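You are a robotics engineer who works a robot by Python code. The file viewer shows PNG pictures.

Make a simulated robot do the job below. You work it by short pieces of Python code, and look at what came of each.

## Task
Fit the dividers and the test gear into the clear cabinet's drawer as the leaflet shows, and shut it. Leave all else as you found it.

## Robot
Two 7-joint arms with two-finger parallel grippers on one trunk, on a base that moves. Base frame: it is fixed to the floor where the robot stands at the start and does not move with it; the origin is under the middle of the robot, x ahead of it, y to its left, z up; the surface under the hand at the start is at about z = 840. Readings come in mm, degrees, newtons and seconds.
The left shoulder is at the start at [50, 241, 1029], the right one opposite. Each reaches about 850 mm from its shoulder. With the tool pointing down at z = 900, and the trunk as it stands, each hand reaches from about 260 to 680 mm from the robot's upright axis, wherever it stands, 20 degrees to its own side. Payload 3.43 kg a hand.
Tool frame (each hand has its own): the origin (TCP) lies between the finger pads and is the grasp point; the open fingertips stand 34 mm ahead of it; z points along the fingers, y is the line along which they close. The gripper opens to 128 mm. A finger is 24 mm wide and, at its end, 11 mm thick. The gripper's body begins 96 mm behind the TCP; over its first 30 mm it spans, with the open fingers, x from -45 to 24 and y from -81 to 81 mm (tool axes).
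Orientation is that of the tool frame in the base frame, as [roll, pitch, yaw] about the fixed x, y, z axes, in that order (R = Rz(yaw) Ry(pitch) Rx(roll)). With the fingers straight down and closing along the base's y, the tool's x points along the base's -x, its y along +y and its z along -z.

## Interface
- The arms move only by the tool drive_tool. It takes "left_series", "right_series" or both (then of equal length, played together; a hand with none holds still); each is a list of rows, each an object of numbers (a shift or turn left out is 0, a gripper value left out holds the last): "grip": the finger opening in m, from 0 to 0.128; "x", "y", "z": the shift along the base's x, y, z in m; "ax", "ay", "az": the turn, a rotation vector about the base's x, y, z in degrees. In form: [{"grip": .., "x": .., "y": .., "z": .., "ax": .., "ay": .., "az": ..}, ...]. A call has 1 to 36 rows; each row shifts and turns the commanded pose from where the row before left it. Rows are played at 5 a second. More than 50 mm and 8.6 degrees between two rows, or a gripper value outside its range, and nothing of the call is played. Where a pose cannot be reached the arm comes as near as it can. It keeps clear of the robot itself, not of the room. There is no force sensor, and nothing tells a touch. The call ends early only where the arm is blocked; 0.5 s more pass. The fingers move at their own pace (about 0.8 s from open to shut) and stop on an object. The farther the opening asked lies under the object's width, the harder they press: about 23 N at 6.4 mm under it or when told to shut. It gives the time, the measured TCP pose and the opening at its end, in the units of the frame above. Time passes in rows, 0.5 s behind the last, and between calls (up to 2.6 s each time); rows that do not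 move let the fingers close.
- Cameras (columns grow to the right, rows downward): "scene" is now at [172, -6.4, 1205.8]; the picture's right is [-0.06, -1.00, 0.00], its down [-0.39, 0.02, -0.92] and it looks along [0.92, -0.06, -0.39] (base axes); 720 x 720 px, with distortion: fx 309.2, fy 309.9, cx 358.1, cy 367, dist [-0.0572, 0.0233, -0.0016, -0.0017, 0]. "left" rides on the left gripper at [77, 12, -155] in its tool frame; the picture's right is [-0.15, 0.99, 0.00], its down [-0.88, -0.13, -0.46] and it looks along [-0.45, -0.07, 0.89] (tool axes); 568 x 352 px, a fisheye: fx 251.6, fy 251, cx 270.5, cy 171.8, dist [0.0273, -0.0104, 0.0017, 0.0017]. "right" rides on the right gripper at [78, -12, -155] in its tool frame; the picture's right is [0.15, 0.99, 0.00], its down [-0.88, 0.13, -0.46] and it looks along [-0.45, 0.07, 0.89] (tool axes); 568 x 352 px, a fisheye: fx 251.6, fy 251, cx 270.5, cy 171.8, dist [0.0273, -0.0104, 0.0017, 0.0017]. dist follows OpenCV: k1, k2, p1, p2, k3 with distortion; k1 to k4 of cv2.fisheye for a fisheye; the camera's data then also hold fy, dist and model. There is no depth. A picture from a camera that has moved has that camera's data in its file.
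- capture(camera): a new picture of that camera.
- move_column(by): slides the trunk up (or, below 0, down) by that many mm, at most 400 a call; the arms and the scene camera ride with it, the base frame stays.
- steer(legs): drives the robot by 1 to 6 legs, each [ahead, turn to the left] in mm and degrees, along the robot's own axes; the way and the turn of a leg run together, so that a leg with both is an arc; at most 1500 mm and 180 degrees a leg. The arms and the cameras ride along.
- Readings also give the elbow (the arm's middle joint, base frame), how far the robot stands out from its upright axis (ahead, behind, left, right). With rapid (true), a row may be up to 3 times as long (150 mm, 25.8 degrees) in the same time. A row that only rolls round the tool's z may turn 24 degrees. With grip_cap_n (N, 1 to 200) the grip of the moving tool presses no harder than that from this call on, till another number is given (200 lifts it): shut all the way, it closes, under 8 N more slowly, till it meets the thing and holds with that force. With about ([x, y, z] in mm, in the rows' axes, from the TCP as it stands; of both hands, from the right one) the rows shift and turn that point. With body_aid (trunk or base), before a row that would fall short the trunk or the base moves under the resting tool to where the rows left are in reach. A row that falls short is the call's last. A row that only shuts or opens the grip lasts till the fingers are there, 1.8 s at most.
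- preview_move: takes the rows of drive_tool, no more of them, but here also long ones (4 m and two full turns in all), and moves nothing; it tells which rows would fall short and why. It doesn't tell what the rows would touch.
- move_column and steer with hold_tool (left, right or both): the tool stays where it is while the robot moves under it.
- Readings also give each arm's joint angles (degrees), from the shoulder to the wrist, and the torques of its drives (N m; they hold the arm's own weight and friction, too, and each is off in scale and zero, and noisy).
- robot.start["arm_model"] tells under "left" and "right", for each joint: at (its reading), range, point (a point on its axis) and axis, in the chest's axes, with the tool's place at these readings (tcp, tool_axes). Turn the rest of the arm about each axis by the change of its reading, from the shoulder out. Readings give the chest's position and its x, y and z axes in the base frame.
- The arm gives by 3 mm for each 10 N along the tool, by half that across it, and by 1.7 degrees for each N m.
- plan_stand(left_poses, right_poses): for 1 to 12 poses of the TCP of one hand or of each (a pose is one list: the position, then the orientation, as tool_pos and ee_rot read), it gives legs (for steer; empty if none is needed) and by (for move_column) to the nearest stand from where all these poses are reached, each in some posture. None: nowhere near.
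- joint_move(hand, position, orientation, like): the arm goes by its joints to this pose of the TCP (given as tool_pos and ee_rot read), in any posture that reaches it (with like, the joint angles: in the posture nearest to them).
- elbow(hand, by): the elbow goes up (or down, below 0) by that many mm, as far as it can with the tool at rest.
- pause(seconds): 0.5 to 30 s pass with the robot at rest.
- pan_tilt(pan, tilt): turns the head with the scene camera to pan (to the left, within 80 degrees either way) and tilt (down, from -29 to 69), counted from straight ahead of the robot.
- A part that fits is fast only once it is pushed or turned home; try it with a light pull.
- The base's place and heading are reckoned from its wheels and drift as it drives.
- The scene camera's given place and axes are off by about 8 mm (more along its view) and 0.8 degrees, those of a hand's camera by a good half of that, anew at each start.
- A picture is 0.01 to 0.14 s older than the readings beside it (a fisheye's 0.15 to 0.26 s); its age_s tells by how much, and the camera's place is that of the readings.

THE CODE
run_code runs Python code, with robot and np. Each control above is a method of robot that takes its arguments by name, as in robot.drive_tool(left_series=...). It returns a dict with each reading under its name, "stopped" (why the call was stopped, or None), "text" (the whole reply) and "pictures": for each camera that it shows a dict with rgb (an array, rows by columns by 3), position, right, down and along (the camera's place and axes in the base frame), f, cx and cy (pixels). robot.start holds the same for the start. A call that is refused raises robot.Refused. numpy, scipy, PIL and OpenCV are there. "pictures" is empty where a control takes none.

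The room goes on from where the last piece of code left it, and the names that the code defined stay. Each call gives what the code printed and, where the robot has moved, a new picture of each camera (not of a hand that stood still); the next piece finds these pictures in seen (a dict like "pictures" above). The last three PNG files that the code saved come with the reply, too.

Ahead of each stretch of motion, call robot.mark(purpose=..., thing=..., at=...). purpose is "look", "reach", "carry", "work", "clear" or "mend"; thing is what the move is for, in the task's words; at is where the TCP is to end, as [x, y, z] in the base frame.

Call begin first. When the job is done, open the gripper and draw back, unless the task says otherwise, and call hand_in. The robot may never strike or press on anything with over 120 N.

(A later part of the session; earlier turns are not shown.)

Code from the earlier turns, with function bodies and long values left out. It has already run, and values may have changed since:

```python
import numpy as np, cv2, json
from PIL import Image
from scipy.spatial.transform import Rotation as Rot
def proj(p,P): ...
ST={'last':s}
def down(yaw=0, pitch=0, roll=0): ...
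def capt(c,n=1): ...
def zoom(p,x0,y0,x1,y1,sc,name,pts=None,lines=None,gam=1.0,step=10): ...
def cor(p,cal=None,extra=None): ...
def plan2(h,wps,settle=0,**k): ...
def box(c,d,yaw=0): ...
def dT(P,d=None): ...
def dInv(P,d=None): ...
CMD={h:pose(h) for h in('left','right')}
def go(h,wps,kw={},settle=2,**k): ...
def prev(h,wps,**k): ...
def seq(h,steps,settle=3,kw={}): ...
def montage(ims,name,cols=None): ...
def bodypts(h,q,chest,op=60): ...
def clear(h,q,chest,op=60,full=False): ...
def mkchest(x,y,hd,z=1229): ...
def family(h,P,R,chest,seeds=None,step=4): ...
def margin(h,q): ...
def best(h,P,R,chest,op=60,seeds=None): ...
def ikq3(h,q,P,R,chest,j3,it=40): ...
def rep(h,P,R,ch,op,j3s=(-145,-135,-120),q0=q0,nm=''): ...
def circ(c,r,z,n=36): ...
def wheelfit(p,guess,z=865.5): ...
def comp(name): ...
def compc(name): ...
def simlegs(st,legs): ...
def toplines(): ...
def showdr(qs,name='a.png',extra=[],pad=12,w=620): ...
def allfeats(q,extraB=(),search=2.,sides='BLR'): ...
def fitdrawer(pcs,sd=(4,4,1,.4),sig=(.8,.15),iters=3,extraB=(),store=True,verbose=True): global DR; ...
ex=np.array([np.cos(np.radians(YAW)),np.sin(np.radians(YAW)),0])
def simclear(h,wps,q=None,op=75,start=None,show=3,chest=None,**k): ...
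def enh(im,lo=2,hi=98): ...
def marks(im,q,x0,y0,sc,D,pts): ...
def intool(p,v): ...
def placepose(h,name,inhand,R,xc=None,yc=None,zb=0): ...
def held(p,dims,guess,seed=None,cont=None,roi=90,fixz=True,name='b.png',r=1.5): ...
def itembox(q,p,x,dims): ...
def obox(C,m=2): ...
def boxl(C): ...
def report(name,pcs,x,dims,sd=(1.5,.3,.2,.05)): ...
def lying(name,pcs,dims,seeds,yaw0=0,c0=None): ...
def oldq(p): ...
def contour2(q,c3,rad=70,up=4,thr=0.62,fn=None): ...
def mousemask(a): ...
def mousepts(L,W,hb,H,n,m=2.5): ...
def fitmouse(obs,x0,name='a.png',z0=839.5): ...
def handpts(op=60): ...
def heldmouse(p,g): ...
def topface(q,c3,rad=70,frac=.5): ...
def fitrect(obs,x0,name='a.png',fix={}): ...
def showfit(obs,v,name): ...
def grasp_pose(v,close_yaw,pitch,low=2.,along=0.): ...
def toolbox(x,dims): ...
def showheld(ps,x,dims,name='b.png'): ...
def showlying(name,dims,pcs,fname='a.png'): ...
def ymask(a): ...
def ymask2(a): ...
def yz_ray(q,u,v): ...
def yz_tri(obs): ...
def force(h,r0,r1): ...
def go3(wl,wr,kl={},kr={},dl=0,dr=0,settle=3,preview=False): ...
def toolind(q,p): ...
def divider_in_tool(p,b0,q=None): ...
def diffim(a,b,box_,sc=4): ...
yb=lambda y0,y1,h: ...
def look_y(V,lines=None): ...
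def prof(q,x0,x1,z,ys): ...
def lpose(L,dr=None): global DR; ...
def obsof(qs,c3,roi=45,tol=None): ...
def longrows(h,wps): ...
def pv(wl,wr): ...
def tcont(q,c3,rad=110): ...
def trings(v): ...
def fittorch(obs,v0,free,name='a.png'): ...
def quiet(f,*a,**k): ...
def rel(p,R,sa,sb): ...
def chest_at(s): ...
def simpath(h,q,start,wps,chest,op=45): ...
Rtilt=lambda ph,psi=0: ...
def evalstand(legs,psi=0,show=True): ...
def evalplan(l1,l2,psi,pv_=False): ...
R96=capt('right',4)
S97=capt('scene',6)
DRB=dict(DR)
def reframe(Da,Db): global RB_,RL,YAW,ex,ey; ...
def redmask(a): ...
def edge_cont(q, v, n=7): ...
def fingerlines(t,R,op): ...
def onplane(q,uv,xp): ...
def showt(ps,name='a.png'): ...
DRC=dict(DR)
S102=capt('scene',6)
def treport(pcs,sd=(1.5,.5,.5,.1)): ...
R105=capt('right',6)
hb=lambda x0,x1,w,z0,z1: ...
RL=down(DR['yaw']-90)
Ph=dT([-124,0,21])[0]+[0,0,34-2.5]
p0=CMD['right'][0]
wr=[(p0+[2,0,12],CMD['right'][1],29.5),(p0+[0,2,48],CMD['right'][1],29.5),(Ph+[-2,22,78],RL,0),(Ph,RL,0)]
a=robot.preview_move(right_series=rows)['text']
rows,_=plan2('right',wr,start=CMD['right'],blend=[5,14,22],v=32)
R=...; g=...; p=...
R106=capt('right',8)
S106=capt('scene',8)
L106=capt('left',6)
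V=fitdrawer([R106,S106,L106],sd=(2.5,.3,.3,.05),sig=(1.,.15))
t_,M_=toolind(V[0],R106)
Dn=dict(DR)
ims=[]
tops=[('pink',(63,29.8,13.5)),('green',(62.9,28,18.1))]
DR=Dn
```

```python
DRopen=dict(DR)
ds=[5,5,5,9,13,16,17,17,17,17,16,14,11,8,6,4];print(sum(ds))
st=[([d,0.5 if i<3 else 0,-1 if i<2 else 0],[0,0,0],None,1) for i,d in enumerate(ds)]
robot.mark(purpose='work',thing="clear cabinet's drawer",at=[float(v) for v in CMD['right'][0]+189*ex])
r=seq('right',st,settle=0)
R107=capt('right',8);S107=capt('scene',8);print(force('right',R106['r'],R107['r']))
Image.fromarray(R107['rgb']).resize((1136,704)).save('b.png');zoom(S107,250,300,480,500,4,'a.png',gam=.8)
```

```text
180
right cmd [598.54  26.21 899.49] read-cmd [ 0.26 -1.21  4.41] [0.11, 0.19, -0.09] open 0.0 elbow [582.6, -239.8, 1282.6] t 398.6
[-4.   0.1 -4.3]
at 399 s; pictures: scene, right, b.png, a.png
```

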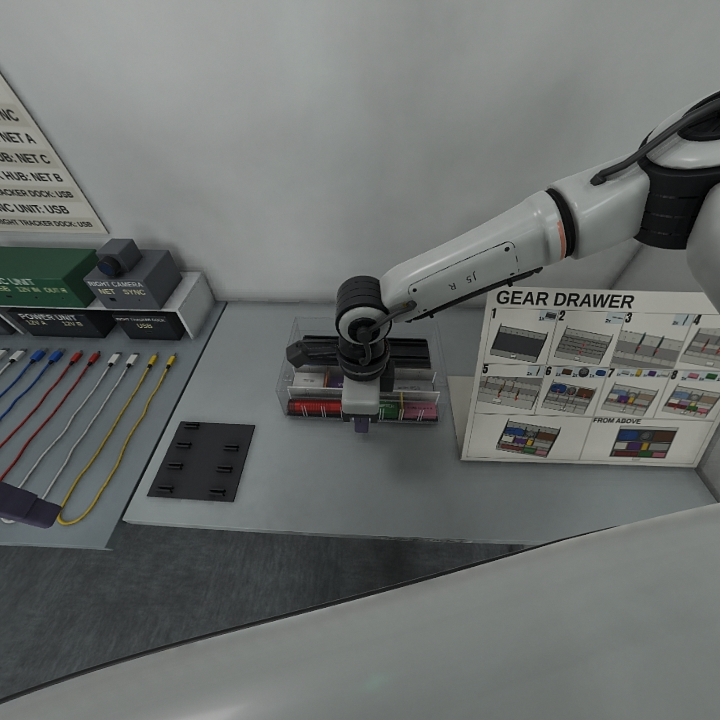

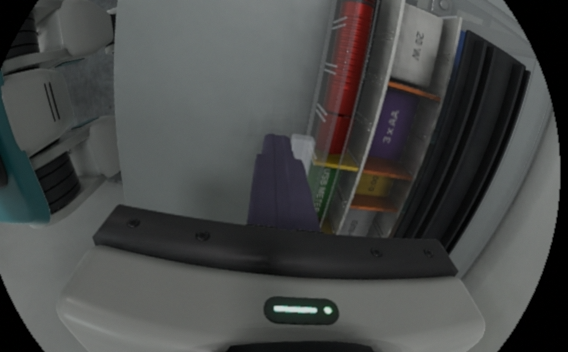

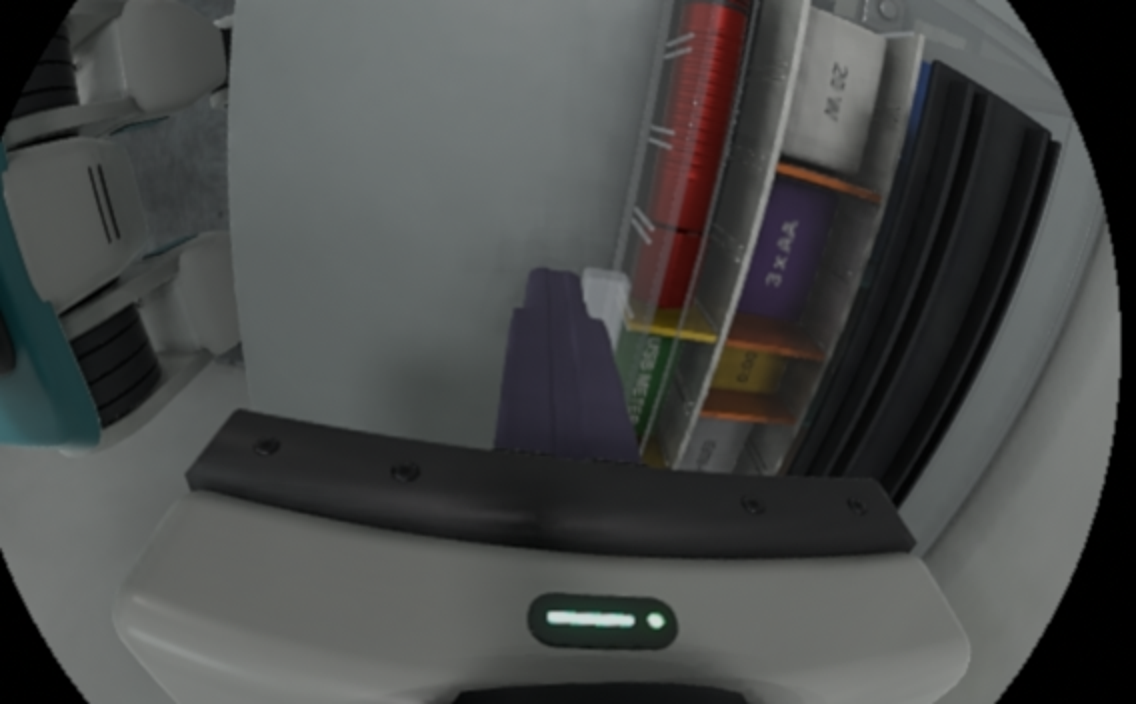

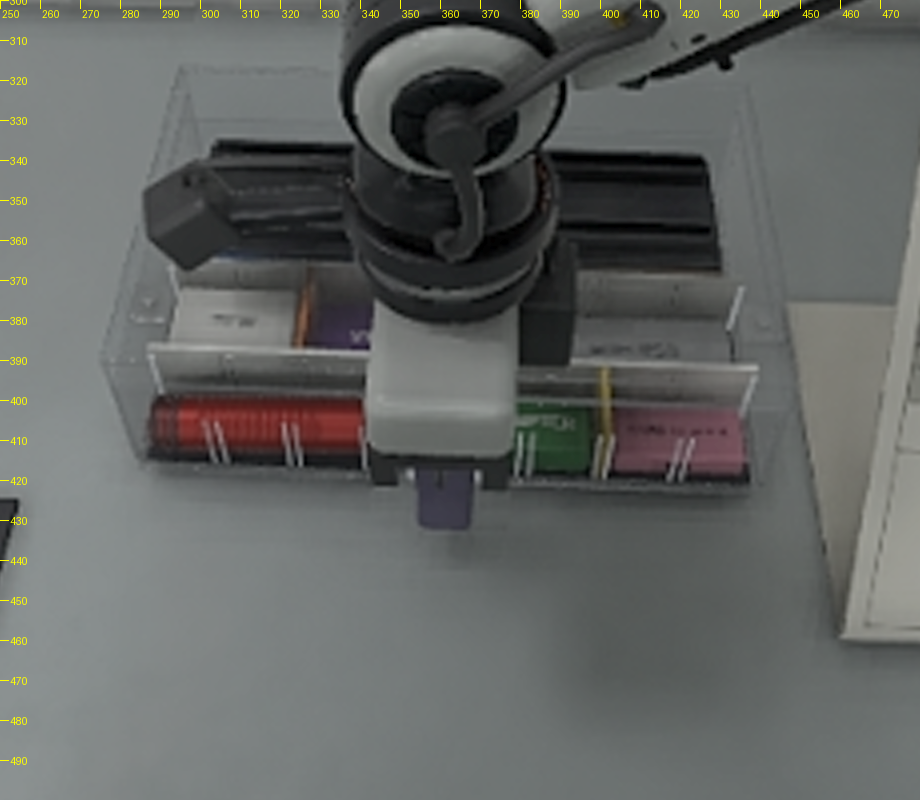

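```python
r0=R107['r'];tot=0
r=seq('right',[([8,0,0],[0,0,0],None,3)],settle=0);tot+=8
f=force('right',r0,r);print(tot,f,np.array(r['right_tool_pos'])-r0['right_tool_pos'])
while f[0]>-5 and tot<15:
    r=seq('right',[([2,0,0],[0,0,0],None,1)],settle=0);tot+=2
    f=force('right',r0,r);print(tot,f,np.array(r['right_tool_pos'])-r0['right_tool_pos'])
R108=capt('right',8);S108=capt('scene',8)
montage([zoom(p_,260,0,560,260,3,None,gam=.7) for p_ in(R107,R108)],'b.png',2);montage([zoom(p_,265,340,465,440,5,None,gam=.8) for p_ in(S107,S108)],'a.png',1)
```

```text
right cmd [606.53  25.76 899.49] read-cmd [ 0.77 -0.76  2.81] [0.11, 0.19, -0.09] open 0.0 elbow [581.1, -241.5, 1284.4] t 399.4
8 [ 0.2 -0.2  0.1] [ 8.5  0.  -1.6]
right cmd [608.53  25.65 899.49] read-cmd [-1.13 -0.65  2.81] [0.11, 0.19, -0.09] open 0.0 elbow [581.1, -241.5, 1284.4] t 399.8
10 [-2.3 -0.1  0.5] [ 8.6  0.  -1.6]
right cmd [610.52  25.54 899.49] read-cmd [-2.82 -0.54  2.81] [0.03, 0.6, 0.01] open 0.0 elbow [581.5, -238.8, 1282.6] t 400.3
12 [-6.4 -0.2  0.6] [ 8.9  0.  -1.6]
at 400 s; pictures: scene, right, b.png, a.png
```

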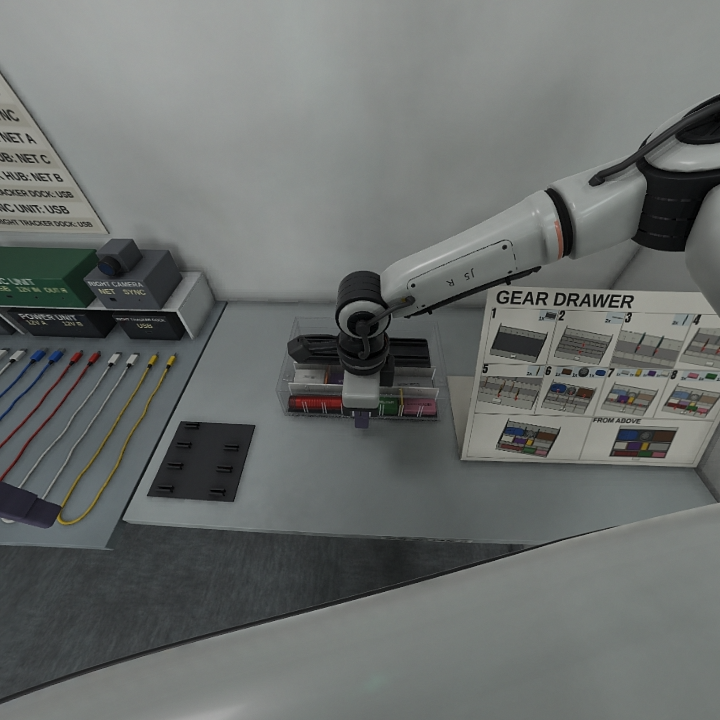

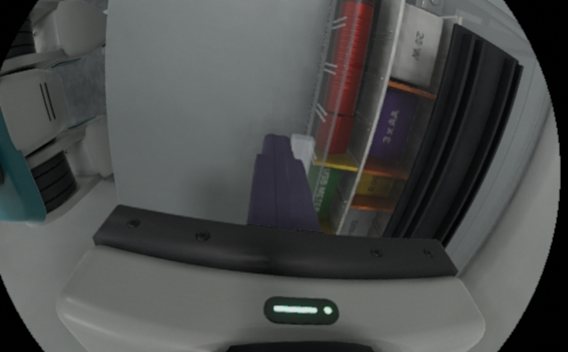

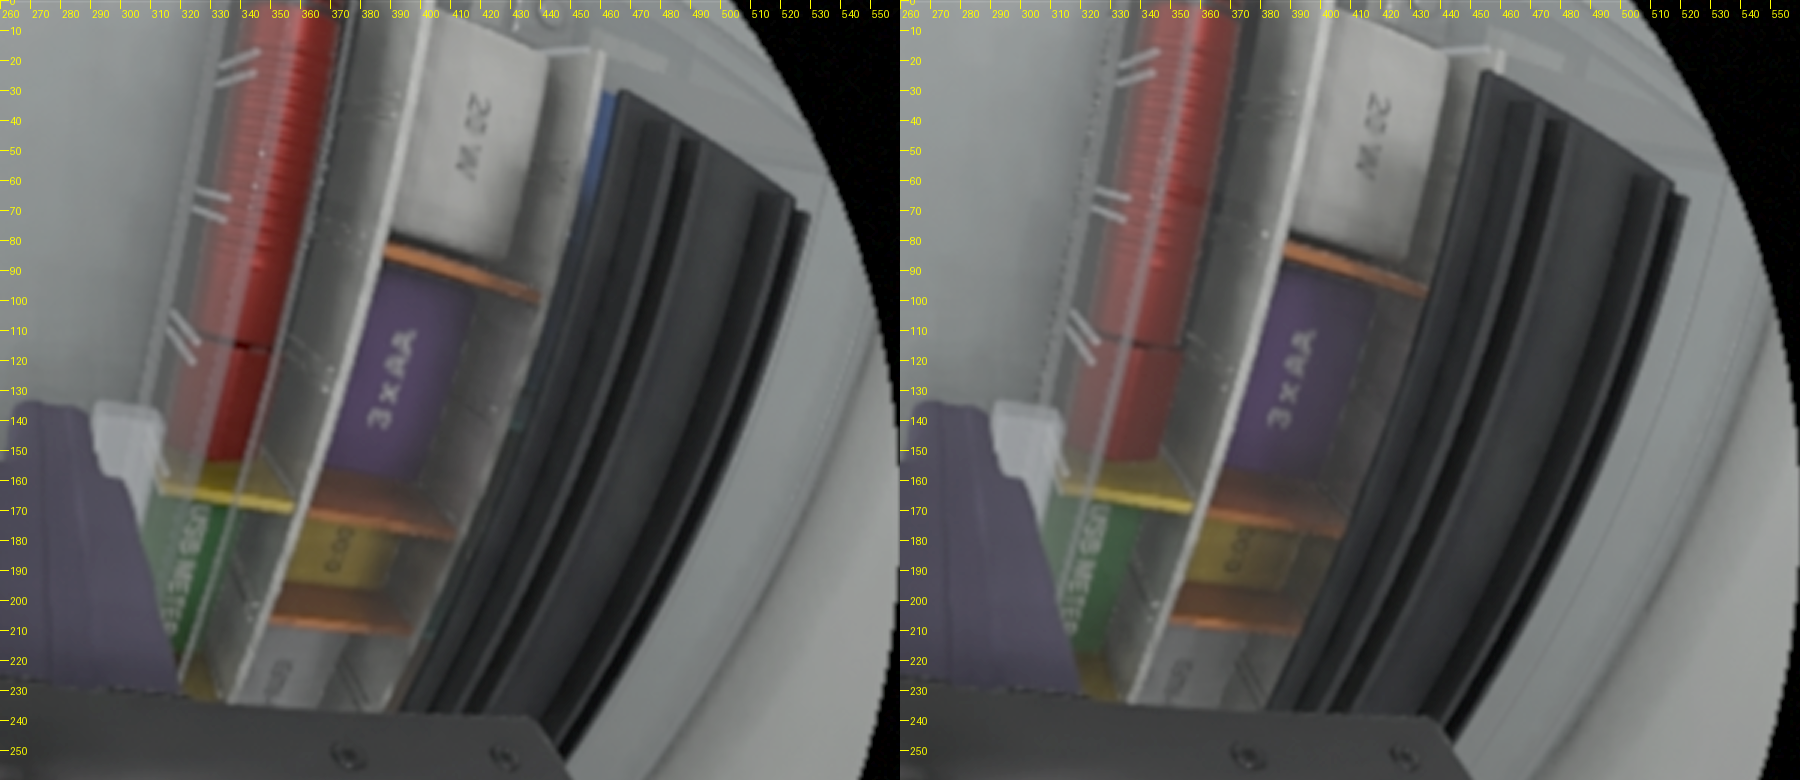

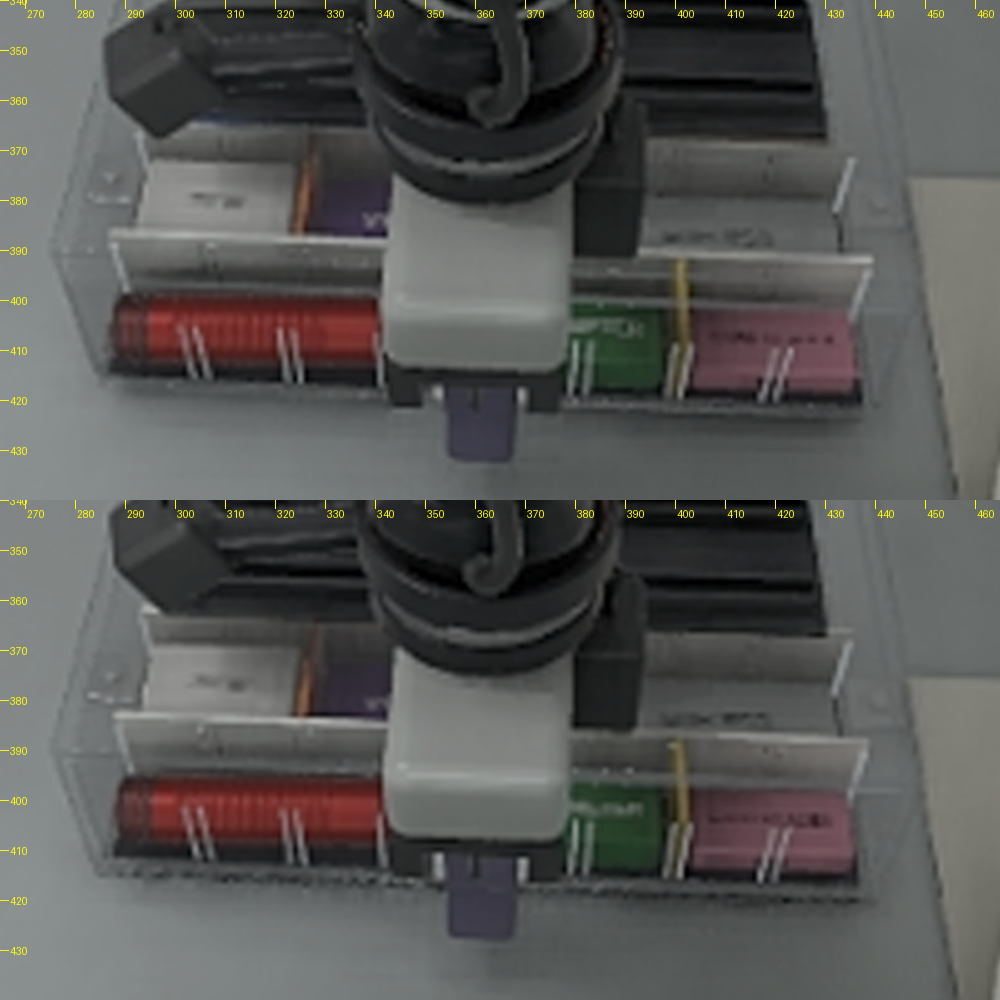

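```python
p0=CMD['right'][0]
wr=[(p0-22*ex,RL,0),(p0-60*ex+[0,-20,45],RL,20),([530,-95,1000],RL,60)]
q=simclear('right',wr,op=60,show=0);print(np.round(q));prev('right',wr)
robot.mark(purpose='clear',thing="clear cabinet's drawer",at=[530.,-95.,1000.])
go('right',wr,v=32,settle=2)
S109=capt('scene',12);R109=capt('right',6)
DR=dict(DRopen);s=177.5*ex;DR['x']+=s[0];DR['y']+=s[1]
q=cor(S109)
montage([zoom(S109,265,305,465,440,6,None,gam=.8),zoom(q,265,305,465,440,6,None,gam=.8,lines=toplines()+hb(-103.5,-86,35,30,41))],'a.png',1)
```

```text
7 rows, err 0.0 {'h:leaflet': (64, 'finger', 6), 'h:cab': (-12, 'finger', 0)}
[ 121.   48. -124.  134.  -81.   70.    3.]
7 every row is in reach
right cmd [ 530.  -95. 1000.] read-cmd [-0.4 -0.8  1.2] [0.29, -0.12, -0.09] open 59.3 elbow [509.8, -382.3, 1335.5] t 402.3
at 402 s; pictures: scene, right, a.png
```

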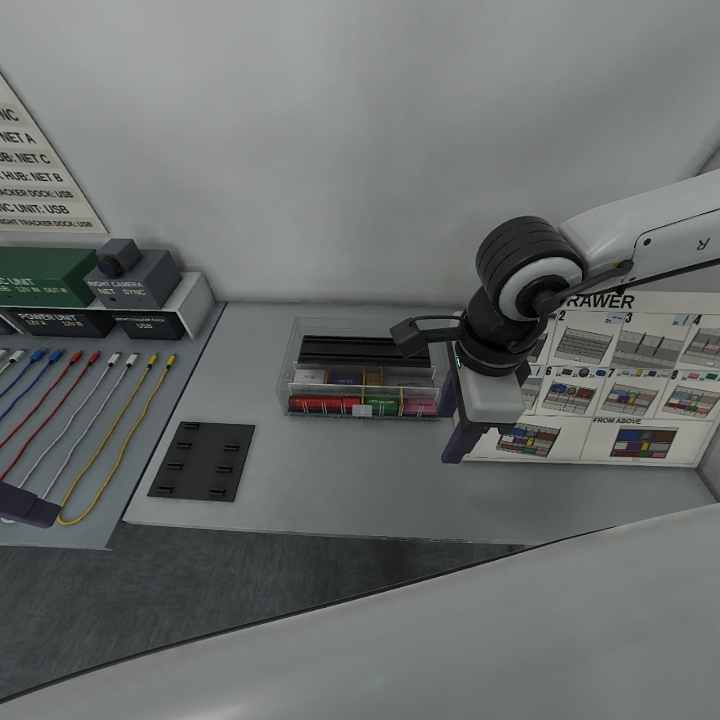

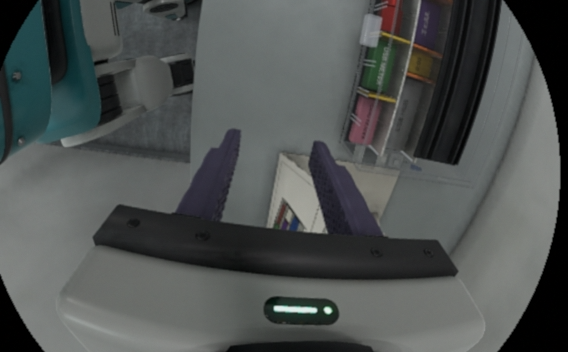

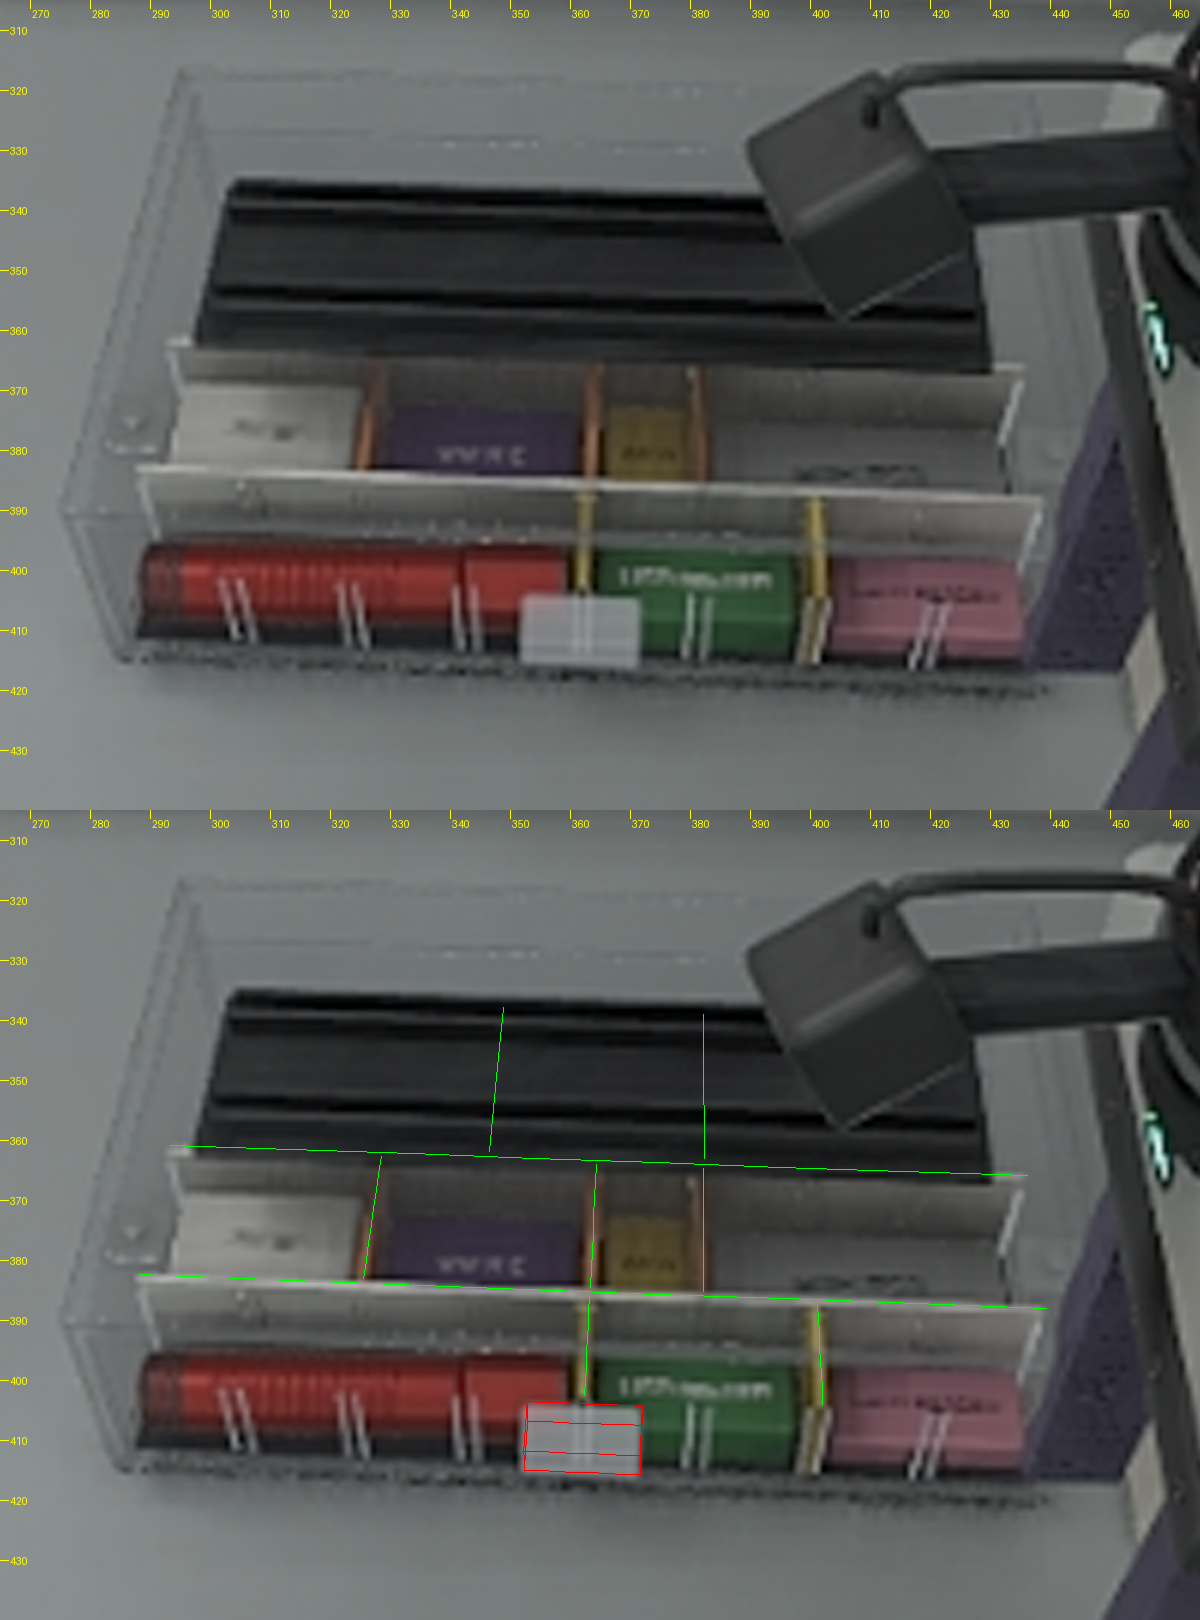

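```python
S0_=robot.start['pictures']['scene']
Image.fromarray(np.hstack([S0_['rgb'],S109['rgb']])).save('a.png')
qR=cor(R109)
ln=[(dT([[-86,-150,z_],[-86,60,z_]]),c) for z_,c in((67,(255,0,0)),)]+[(dT([[-88,-153,76],[-88,60,76]]),(0,255,255))]
montage([zoom(qR,330,0,480,180,5,None,gam=.7),zoom(qR,330,0,480,180,5,None,gam=.7,lines=ln+toplines())],'b.png',2)
print(ST['last']['left_opening'],ST['last']['right_opening'],ST['last']['left_tool_pos'],ST['last']['right_tool_pos'])
```

```text
75.0 59.3 [419.3, 447.2, 1005.6] [529.6, -95.8, 1001.2]
at 402 s; pictures: a.png, b.png
```

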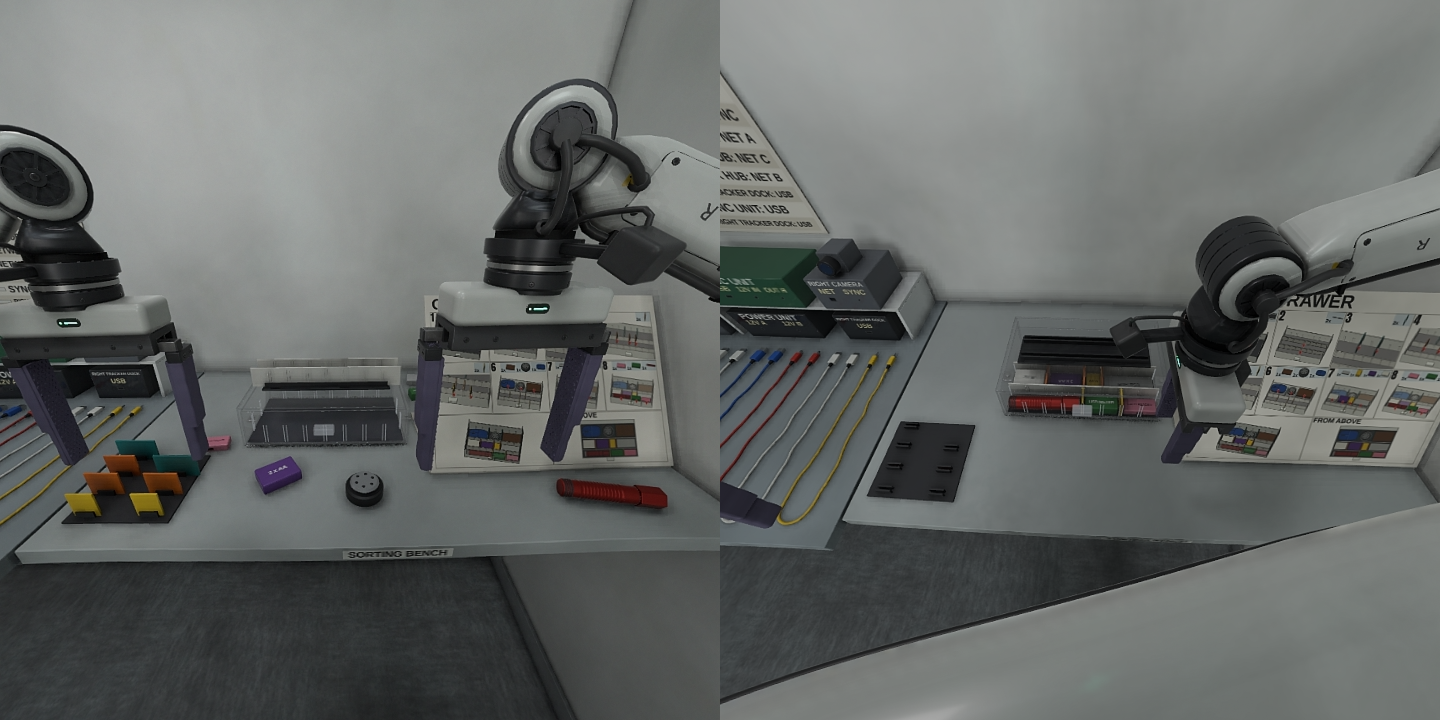

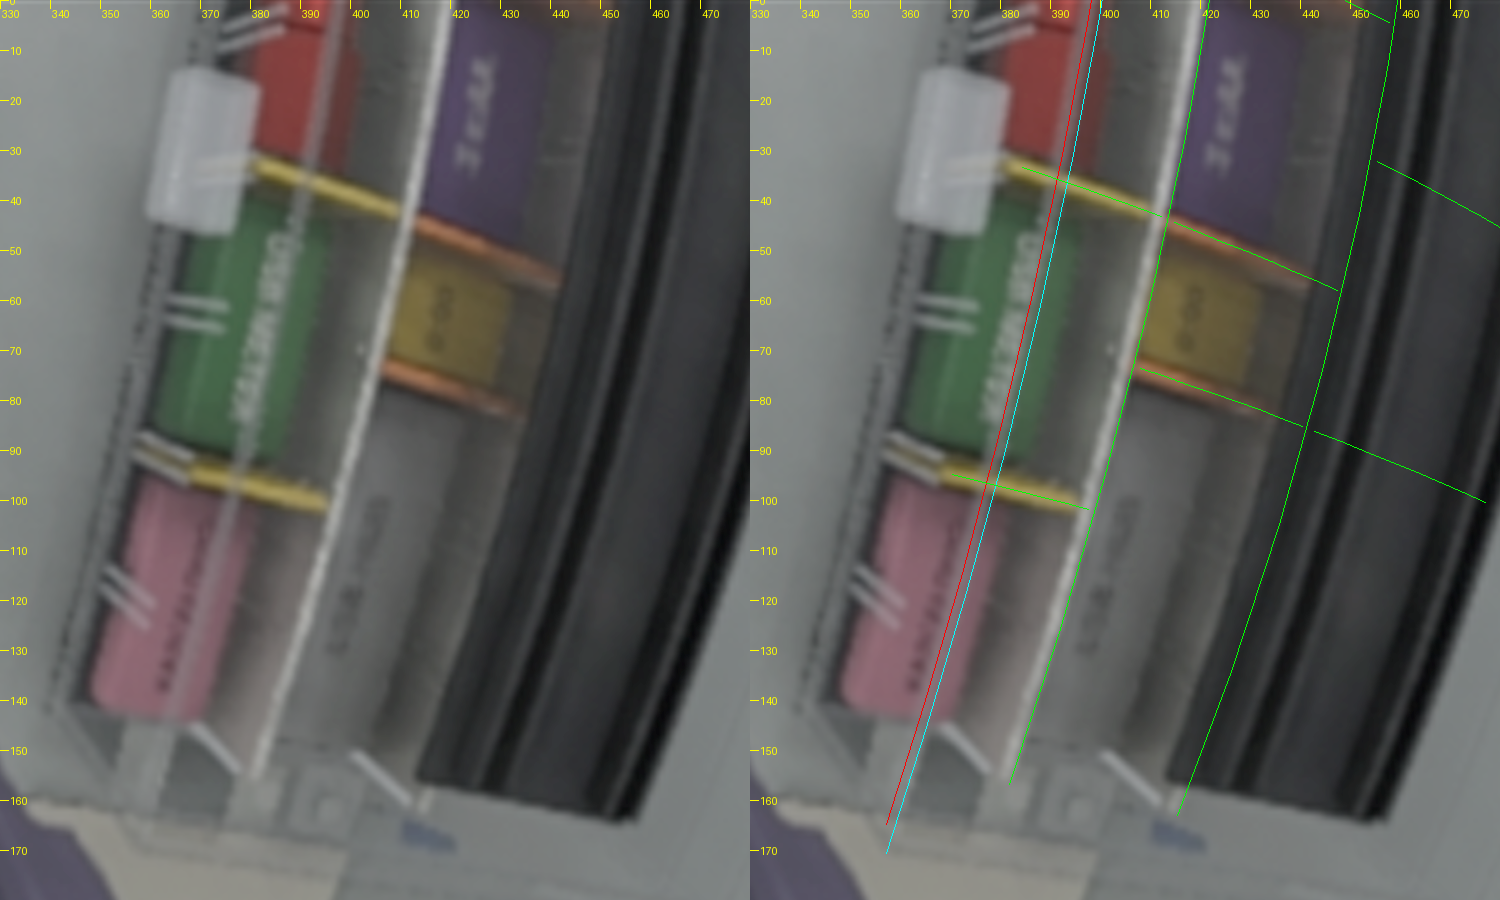

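Request:
hand_in()

```text
Handed in.
```

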